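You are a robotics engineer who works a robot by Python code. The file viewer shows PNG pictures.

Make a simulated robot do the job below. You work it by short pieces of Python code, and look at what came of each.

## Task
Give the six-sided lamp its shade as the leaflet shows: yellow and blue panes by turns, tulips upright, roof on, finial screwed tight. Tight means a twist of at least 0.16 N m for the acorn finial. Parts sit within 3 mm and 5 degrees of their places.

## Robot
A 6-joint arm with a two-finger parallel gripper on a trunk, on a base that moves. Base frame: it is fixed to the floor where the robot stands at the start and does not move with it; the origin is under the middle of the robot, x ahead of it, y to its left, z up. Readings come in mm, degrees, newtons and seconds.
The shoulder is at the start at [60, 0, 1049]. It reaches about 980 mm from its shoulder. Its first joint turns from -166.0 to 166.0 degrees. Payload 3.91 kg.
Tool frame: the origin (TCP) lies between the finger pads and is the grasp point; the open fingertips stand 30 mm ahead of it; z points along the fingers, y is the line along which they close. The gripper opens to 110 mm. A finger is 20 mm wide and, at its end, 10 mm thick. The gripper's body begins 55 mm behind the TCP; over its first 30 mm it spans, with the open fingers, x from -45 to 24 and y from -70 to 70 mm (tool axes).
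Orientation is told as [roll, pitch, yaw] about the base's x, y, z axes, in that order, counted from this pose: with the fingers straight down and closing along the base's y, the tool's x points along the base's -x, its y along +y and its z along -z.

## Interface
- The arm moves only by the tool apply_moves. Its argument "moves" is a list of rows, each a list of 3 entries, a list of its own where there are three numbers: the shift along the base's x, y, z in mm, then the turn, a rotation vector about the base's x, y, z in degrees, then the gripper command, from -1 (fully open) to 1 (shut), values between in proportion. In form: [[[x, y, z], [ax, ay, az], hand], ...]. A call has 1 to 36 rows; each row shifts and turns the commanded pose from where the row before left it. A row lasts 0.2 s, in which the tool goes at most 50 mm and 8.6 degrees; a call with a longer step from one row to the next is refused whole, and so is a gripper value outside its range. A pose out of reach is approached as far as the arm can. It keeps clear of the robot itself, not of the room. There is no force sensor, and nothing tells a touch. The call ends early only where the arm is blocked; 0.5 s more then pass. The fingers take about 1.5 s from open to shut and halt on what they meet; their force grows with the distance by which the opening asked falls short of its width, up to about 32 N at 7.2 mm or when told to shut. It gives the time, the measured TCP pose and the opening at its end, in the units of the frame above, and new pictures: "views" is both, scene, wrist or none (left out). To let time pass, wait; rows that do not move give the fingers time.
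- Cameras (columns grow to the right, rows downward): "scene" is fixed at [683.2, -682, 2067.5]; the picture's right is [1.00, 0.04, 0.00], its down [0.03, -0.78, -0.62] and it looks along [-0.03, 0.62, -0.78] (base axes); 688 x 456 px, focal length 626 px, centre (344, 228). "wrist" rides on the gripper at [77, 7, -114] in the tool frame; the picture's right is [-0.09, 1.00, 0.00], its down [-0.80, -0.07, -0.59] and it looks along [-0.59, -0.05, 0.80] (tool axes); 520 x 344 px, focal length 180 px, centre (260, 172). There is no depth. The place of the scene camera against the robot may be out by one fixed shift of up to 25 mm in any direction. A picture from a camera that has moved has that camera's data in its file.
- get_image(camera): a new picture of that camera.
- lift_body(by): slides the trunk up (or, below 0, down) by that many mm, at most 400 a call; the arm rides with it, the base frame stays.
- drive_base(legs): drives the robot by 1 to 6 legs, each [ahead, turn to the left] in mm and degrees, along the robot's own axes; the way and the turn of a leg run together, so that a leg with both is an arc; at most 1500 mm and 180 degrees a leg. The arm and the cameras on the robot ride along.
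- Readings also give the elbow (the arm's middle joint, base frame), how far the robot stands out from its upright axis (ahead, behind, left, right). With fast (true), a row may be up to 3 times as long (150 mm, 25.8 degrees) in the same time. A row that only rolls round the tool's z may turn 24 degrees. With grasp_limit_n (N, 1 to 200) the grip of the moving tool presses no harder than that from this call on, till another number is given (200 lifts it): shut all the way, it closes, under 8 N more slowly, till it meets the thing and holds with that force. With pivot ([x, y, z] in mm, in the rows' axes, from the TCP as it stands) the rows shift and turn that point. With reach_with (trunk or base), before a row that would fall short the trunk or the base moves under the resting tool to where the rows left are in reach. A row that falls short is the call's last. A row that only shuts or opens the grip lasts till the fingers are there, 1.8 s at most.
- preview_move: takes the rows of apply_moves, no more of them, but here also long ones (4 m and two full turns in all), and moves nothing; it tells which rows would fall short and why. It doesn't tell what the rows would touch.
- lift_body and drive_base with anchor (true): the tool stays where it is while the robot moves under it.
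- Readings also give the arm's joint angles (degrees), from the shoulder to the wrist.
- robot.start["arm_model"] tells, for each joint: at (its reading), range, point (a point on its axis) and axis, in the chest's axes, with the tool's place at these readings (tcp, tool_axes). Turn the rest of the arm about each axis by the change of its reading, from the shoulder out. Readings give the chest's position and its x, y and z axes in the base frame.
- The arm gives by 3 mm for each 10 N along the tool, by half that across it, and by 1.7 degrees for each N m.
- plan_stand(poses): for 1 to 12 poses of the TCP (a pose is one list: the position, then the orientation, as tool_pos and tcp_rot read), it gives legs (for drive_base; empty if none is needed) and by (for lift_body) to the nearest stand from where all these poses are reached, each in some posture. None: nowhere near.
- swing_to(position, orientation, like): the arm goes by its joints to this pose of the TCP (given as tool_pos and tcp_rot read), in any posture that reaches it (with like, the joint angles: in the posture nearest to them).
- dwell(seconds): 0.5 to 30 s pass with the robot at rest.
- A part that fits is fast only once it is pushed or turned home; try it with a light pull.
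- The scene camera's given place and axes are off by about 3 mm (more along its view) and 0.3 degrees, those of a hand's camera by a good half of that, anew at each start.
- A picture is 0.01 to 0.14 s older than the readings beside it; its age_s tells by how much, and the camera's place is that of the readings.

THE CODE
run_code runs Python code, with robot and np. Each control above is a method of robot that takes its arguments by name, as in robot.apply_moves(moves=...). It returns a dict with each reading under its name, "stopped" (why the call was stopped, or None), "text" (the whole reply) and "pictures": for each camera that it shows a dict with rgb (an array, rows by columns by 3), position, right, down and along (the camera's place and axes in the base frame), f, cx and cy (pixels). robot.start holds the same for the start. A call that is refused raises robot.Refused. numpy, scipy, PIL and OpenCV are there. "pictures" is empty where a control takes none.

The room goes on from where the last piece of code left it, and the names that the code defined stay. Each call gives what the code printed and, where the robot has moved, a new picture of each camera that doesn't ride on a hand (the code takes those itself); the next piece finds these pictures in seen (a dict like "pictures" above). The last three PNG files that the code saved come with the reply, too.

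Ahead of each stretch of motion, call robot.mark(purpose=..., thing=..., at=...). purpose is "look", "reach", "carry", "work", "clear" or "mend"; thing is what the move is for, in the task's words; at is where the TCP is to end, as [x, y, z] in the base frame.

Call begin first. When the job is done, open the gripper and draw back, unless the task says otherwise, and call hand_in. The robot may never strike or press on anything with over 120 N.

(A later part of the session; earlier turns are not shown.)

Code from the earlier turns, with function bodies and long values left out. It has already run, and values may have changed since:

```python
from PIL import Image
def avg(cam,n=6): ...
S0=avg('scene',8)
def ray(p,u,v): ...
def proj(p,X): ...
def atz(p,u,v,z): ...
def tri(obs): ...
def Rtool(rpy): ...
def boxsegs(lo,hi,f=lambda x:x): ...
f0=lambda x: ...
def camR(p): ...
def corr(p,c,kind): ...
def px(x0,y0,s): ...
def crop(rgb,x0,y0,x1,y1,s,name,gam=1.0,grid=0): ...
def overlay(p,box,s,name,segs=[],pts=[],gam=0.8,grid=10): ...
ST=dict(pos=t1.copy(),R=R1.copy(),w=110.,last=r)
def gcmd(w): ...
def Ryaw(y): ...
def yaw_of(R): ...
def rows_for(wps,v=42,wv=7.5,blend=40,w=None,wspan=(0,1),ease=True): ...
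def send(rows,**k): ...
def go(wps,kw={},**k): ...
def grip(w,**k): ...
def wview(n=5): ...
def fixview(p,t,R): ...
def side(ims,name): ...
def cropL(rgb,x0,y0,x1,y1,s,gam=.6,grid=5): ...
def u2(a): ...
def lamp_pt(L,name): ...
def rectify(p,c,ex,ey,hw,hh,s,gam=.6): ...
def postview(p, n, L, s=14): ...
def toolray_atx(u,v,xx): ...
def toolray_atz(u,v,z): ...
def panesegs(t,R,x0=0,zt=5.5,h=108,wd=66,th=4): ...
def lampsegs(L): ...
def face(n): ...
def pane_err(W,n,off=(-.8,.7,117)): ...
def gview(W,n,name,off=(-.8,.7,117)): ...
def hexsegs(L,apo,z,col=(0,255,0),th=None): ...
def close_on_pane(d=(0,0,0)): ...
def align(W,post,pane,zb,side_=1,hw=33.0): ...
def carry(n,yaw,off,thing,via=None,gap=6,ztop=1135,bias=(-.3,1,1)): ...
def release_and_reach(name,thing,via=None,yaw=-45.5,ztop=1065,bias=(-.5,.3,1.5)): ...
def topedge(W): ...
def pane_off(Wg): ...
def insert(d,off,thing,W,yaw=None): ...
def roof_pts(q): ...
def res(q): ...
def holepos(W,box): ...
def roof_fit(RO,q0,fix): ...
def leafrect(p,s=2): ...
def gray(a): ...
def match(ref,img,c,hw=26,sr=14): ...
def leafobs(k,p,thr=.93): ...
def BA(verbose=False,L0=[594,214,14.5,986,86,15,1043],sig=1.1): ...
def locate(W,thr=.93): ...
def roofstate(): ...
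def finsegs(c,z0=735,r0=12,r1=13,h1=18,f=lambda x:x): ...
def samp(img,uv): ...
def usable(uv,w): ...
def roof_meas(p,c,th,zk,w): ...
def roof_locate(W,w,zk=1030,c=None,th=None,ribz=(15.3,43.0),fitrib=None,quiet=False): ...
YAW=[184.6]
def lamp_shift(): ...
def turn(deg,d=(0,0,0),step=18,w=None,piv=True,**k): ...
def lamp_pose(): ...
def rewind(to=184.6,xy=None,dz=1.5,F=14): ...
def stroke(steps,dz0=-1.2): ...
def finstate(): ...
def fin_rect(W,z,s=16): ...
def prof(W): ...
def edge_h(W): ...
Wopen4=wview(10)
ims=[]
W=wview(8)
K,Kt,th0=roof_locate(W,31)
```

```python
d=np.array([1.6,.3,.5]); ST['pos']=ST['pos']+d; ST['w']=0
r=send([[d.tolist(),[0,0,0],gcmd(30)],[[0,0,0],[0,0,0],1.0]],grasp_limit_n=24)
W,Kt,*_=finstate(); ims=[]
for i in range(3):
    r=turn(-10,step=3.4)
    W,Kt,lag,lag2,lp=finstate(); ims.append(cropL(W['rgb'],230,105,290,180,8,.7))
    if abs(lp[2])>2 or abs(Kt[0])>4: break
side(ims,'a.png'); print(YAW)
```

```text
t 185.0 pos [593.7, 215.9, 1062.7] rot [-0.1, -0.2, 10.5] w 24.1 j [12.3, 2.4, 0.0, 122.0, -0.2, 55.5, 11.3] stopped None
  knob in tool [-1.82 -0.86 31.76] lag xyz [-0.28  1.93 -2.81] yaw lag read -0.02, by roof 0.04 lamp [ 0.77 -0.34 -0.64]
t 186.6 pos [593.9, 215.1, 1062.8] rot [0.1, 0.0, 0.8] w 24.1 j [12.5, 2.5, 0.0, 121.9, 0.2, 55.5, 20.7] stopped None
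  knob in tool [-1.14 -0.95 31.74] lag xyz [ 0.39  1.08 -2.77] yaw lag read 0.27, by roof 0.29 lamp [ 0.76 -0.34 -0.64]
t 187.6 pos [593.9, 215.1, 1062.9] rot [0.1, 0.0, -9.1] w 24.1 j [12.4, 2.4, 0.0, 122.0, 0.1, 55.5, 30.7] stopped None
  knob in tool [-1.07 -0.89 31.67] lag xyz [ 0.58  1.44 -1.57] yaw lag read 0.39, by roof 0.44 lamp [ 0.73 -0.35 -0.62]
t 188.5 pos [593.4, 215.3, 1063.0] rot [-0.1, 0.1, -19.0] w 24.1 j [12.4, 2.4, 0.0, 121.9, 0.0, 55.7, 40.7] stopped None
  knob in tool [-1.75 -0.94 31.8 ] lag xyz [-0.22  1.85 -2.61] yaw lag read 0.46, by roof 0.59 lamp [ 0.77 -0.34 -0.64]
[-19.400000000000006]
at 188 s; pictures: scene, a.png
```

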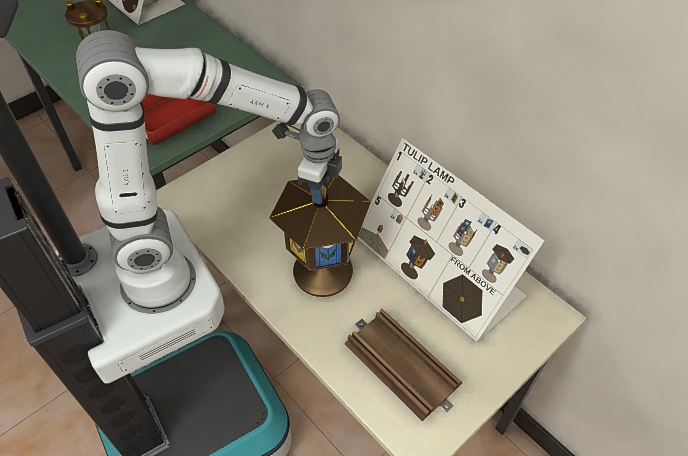

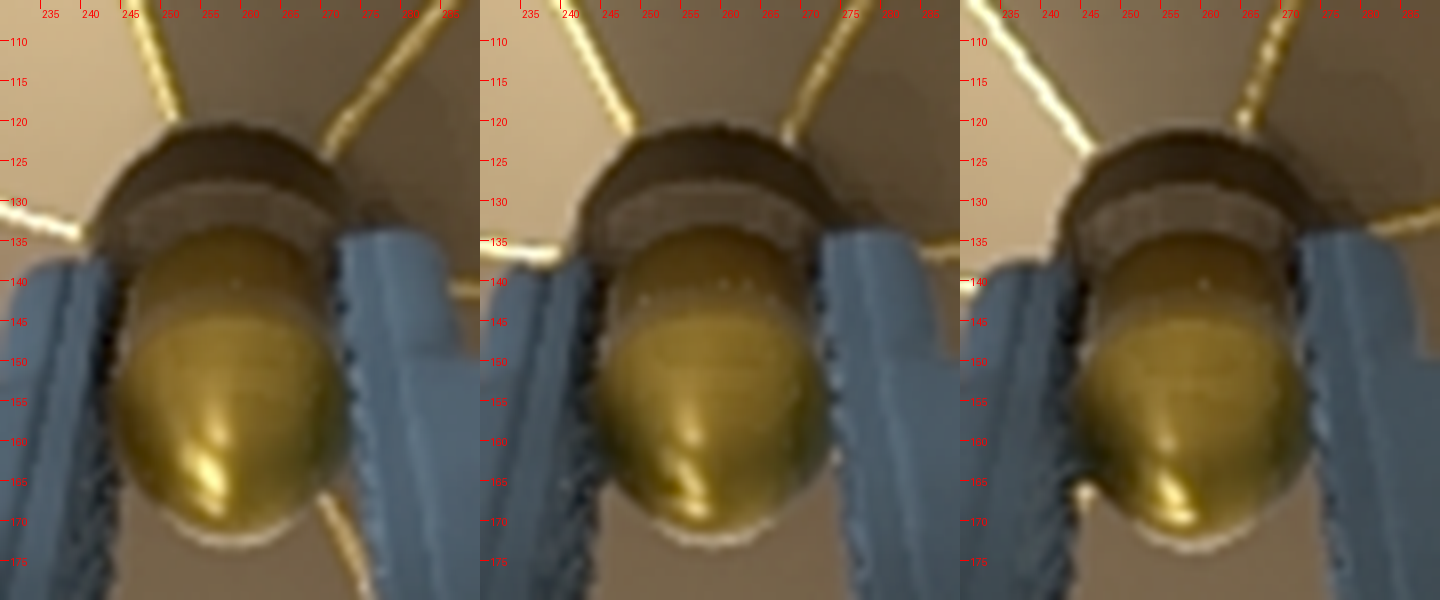

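```python
r=turn(-8,step=2.7)
Wl,Kt,lag,lag2,lp=finstate()
def relyaw(W,w):
    K,Kt,th=roof_locate(W,w,quiet=True); return yaw_of(W['R'])-th
if lag2>.4 and abs(lp[2])<2:
    robot.mark(purpose='clear',thing='finial',at=[ST['pos'][0],ST['pos'][1],1130])
    r=grip(44)
    Wl2=wview(8); a1,a2=relyaw(Wl,44),relyaw(Wl2,44)
    print('spring-back deg',a1-a2,'-> N m',(a1-a2)/1.7,'read',yaw_of(Wl['R'])-yaw_of(Wl2['R']),lamp_pose())
    side([cropL(Wl['rgb'],225,105,295,180,9,.7),cropL(Wl2['rgb'],225,105,295,180,9,.7)],'a.png')
```

```text
t 189.3 pos [593.6, 215.3, 1063.2] rot [-0.1, 0.1, -26.8] w 24.2 j [12.4, 2.5, 0.0, 121.9, 0.0, 55.8, 48.6] stopped None
  knob in tool [-1.67 -0.86 31.92] lag xyz [ 0.18  1.47 -2.69] yaw lag read 0.60, by roof 0.77 lamp [ 0.76 -0.34 -0.64]
t 190.8 pos [593.8, 215.4, 1062.8] rot [-0.1, 0.1, -27.4] w 44.1 j [12.3, 2.6, 0.0, 121.9, 0.0, 55.7, 49.2] stopped None
spring-back deg 0.6524964214982845 -> N m 0.38382142441075556 read 0.5602410818925527 [ 0.74 -0.34 -0.64]
at 191 s; pictures: scene, a.png
```

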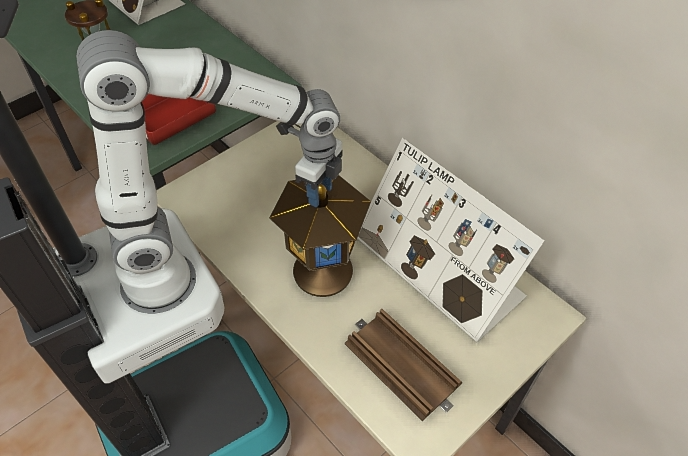

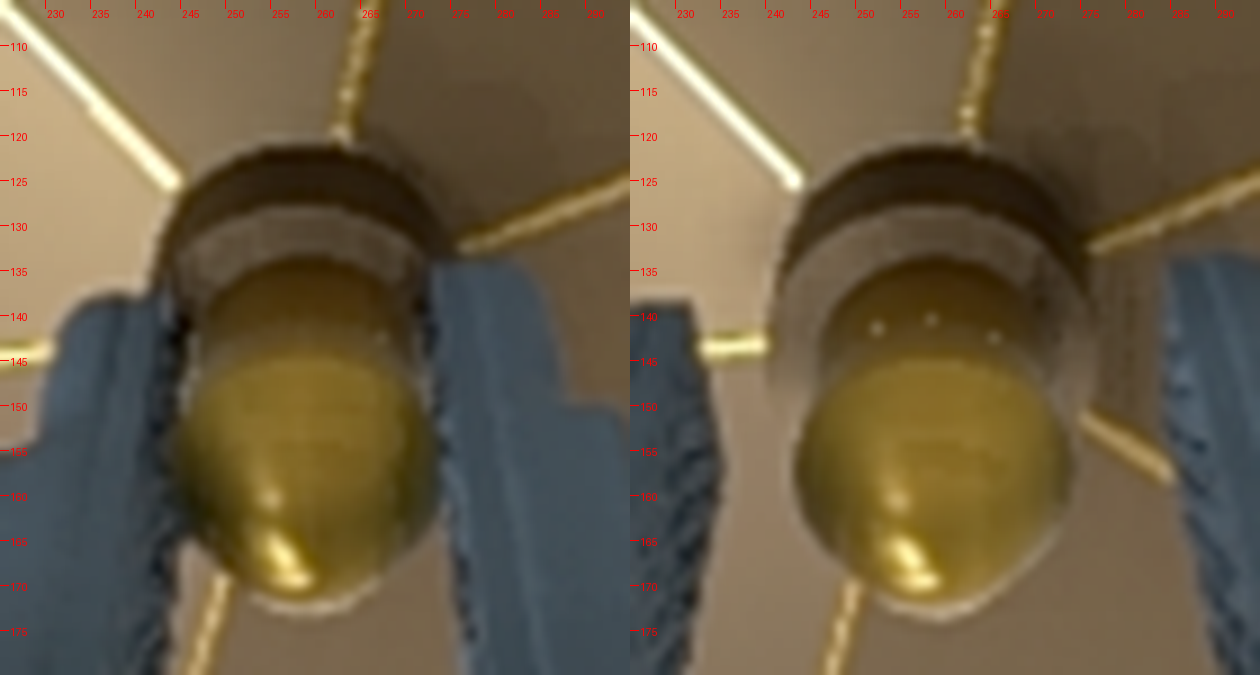

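```python
p=ST['pos'].copy()
robot.mark(purpose='clear',thing='finial',at=[500,95,1170])
r=go([([p[0],p[1],1150],None),([500,95,1170],None)],blend=40,w=110,wspan=(.2,.9))
Se=avg('scene',8); We=wview(6); print(lamp_pose())
crop(Se['rgb'],255,160,385,305,8,'a.png',0.7,10)
crop(We['rgb'],260,0,520,220,5,'b.png',0.7,20)
d=np.abs(Se['rgb'].astype(int)-S0['rgb']).max(2); Image.fromarray(np.clip(d*3,0,255).astype(np.uint8)).resize((1032,684)).save('c.png')
```

```text
t 192.7 pos [500.4, 97.4, 1170.1] rot [0.2, 0.1, -27.5] w 110.0 j [28.9, -20.6, 0.0, 125.9, 0.2, 74.7, 32.5] stopped None
  err [0.4 2.4 0.1] [ 0.22 -0.   -0.1 ]
[ 0.77 -0.31 -0.66]
at 193 s; pictures: scene, a.png, b.png, c.png
```

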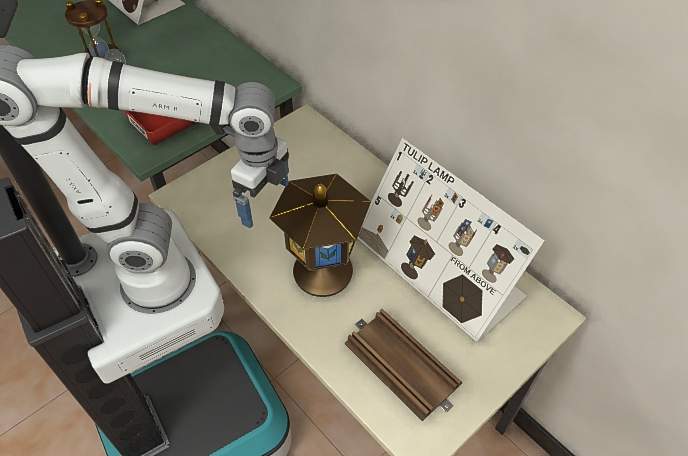

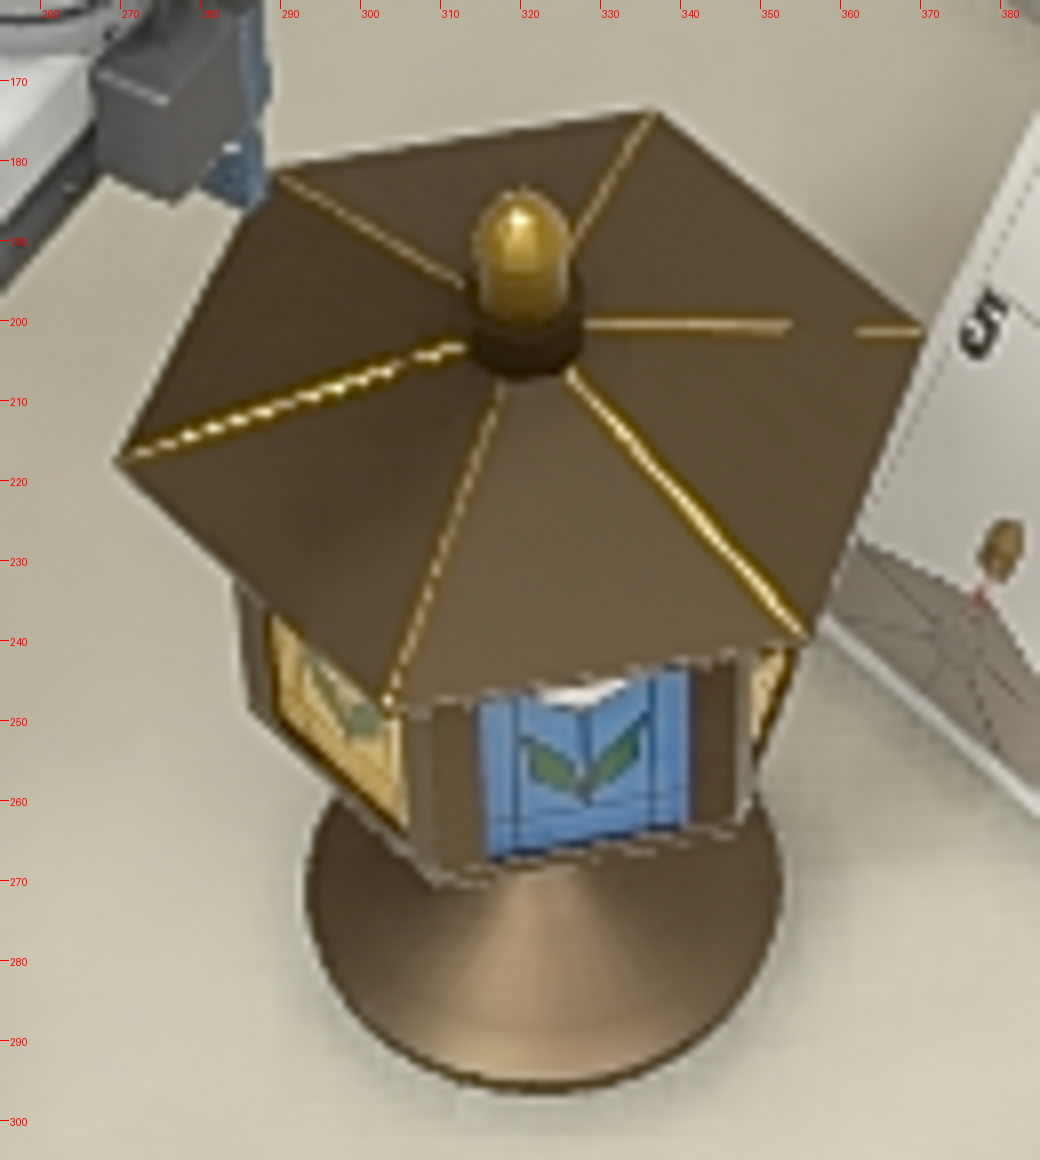

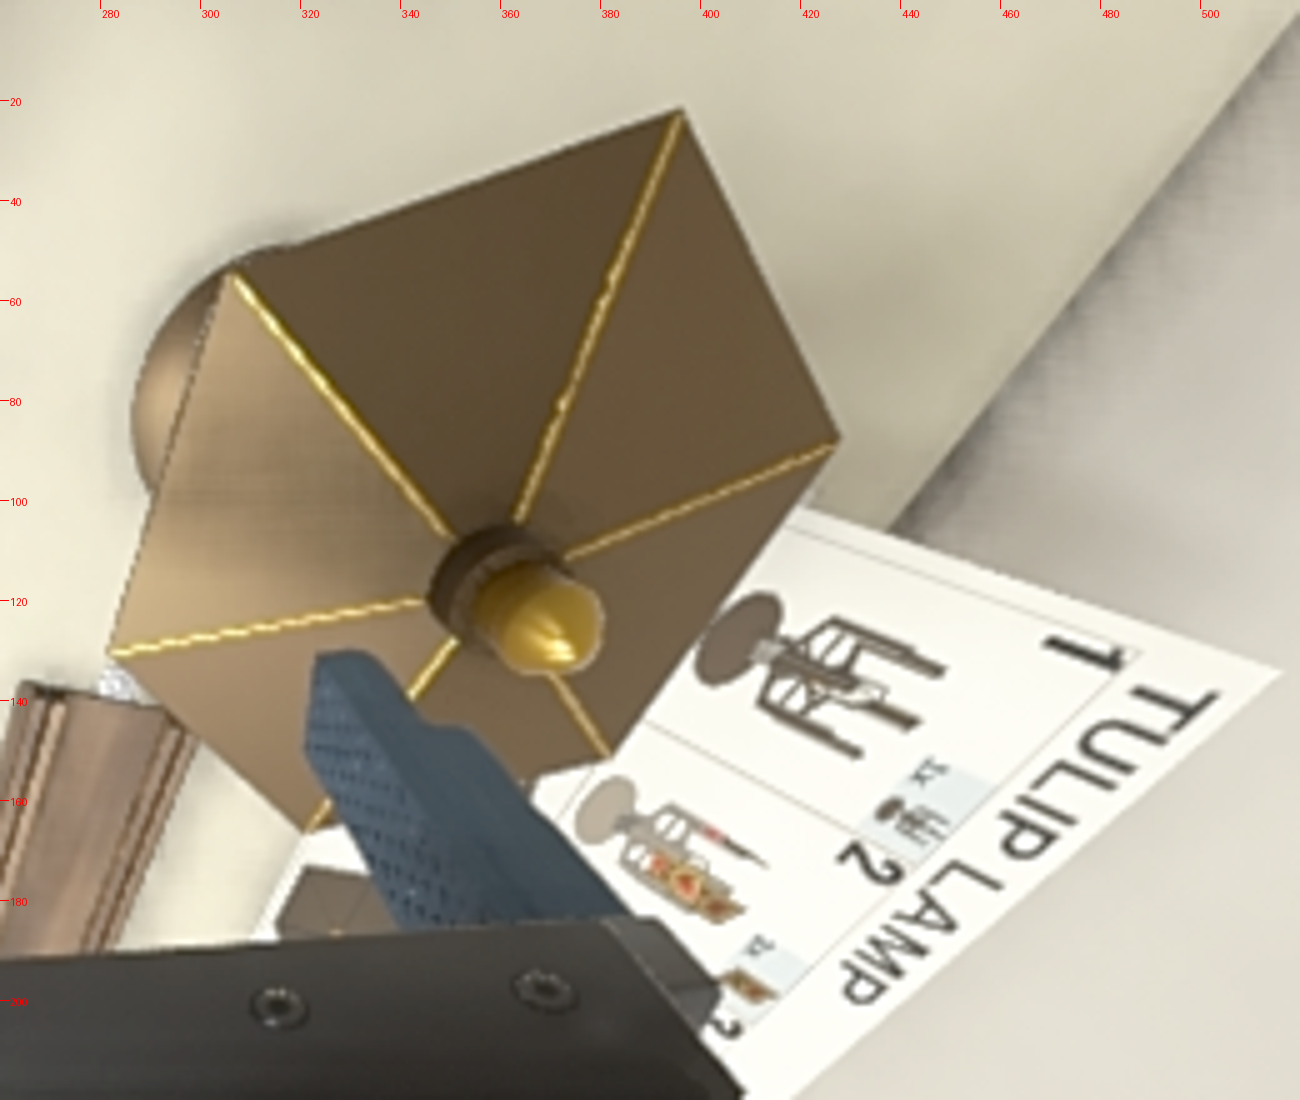

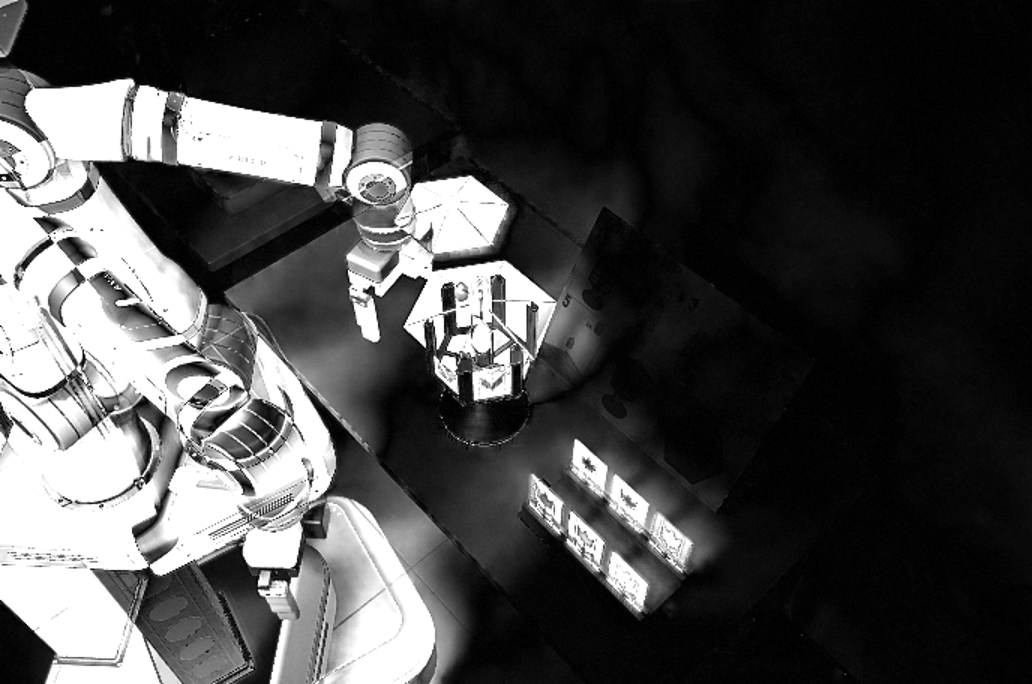

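Request:
hand_in()

```text
Handed in.
```

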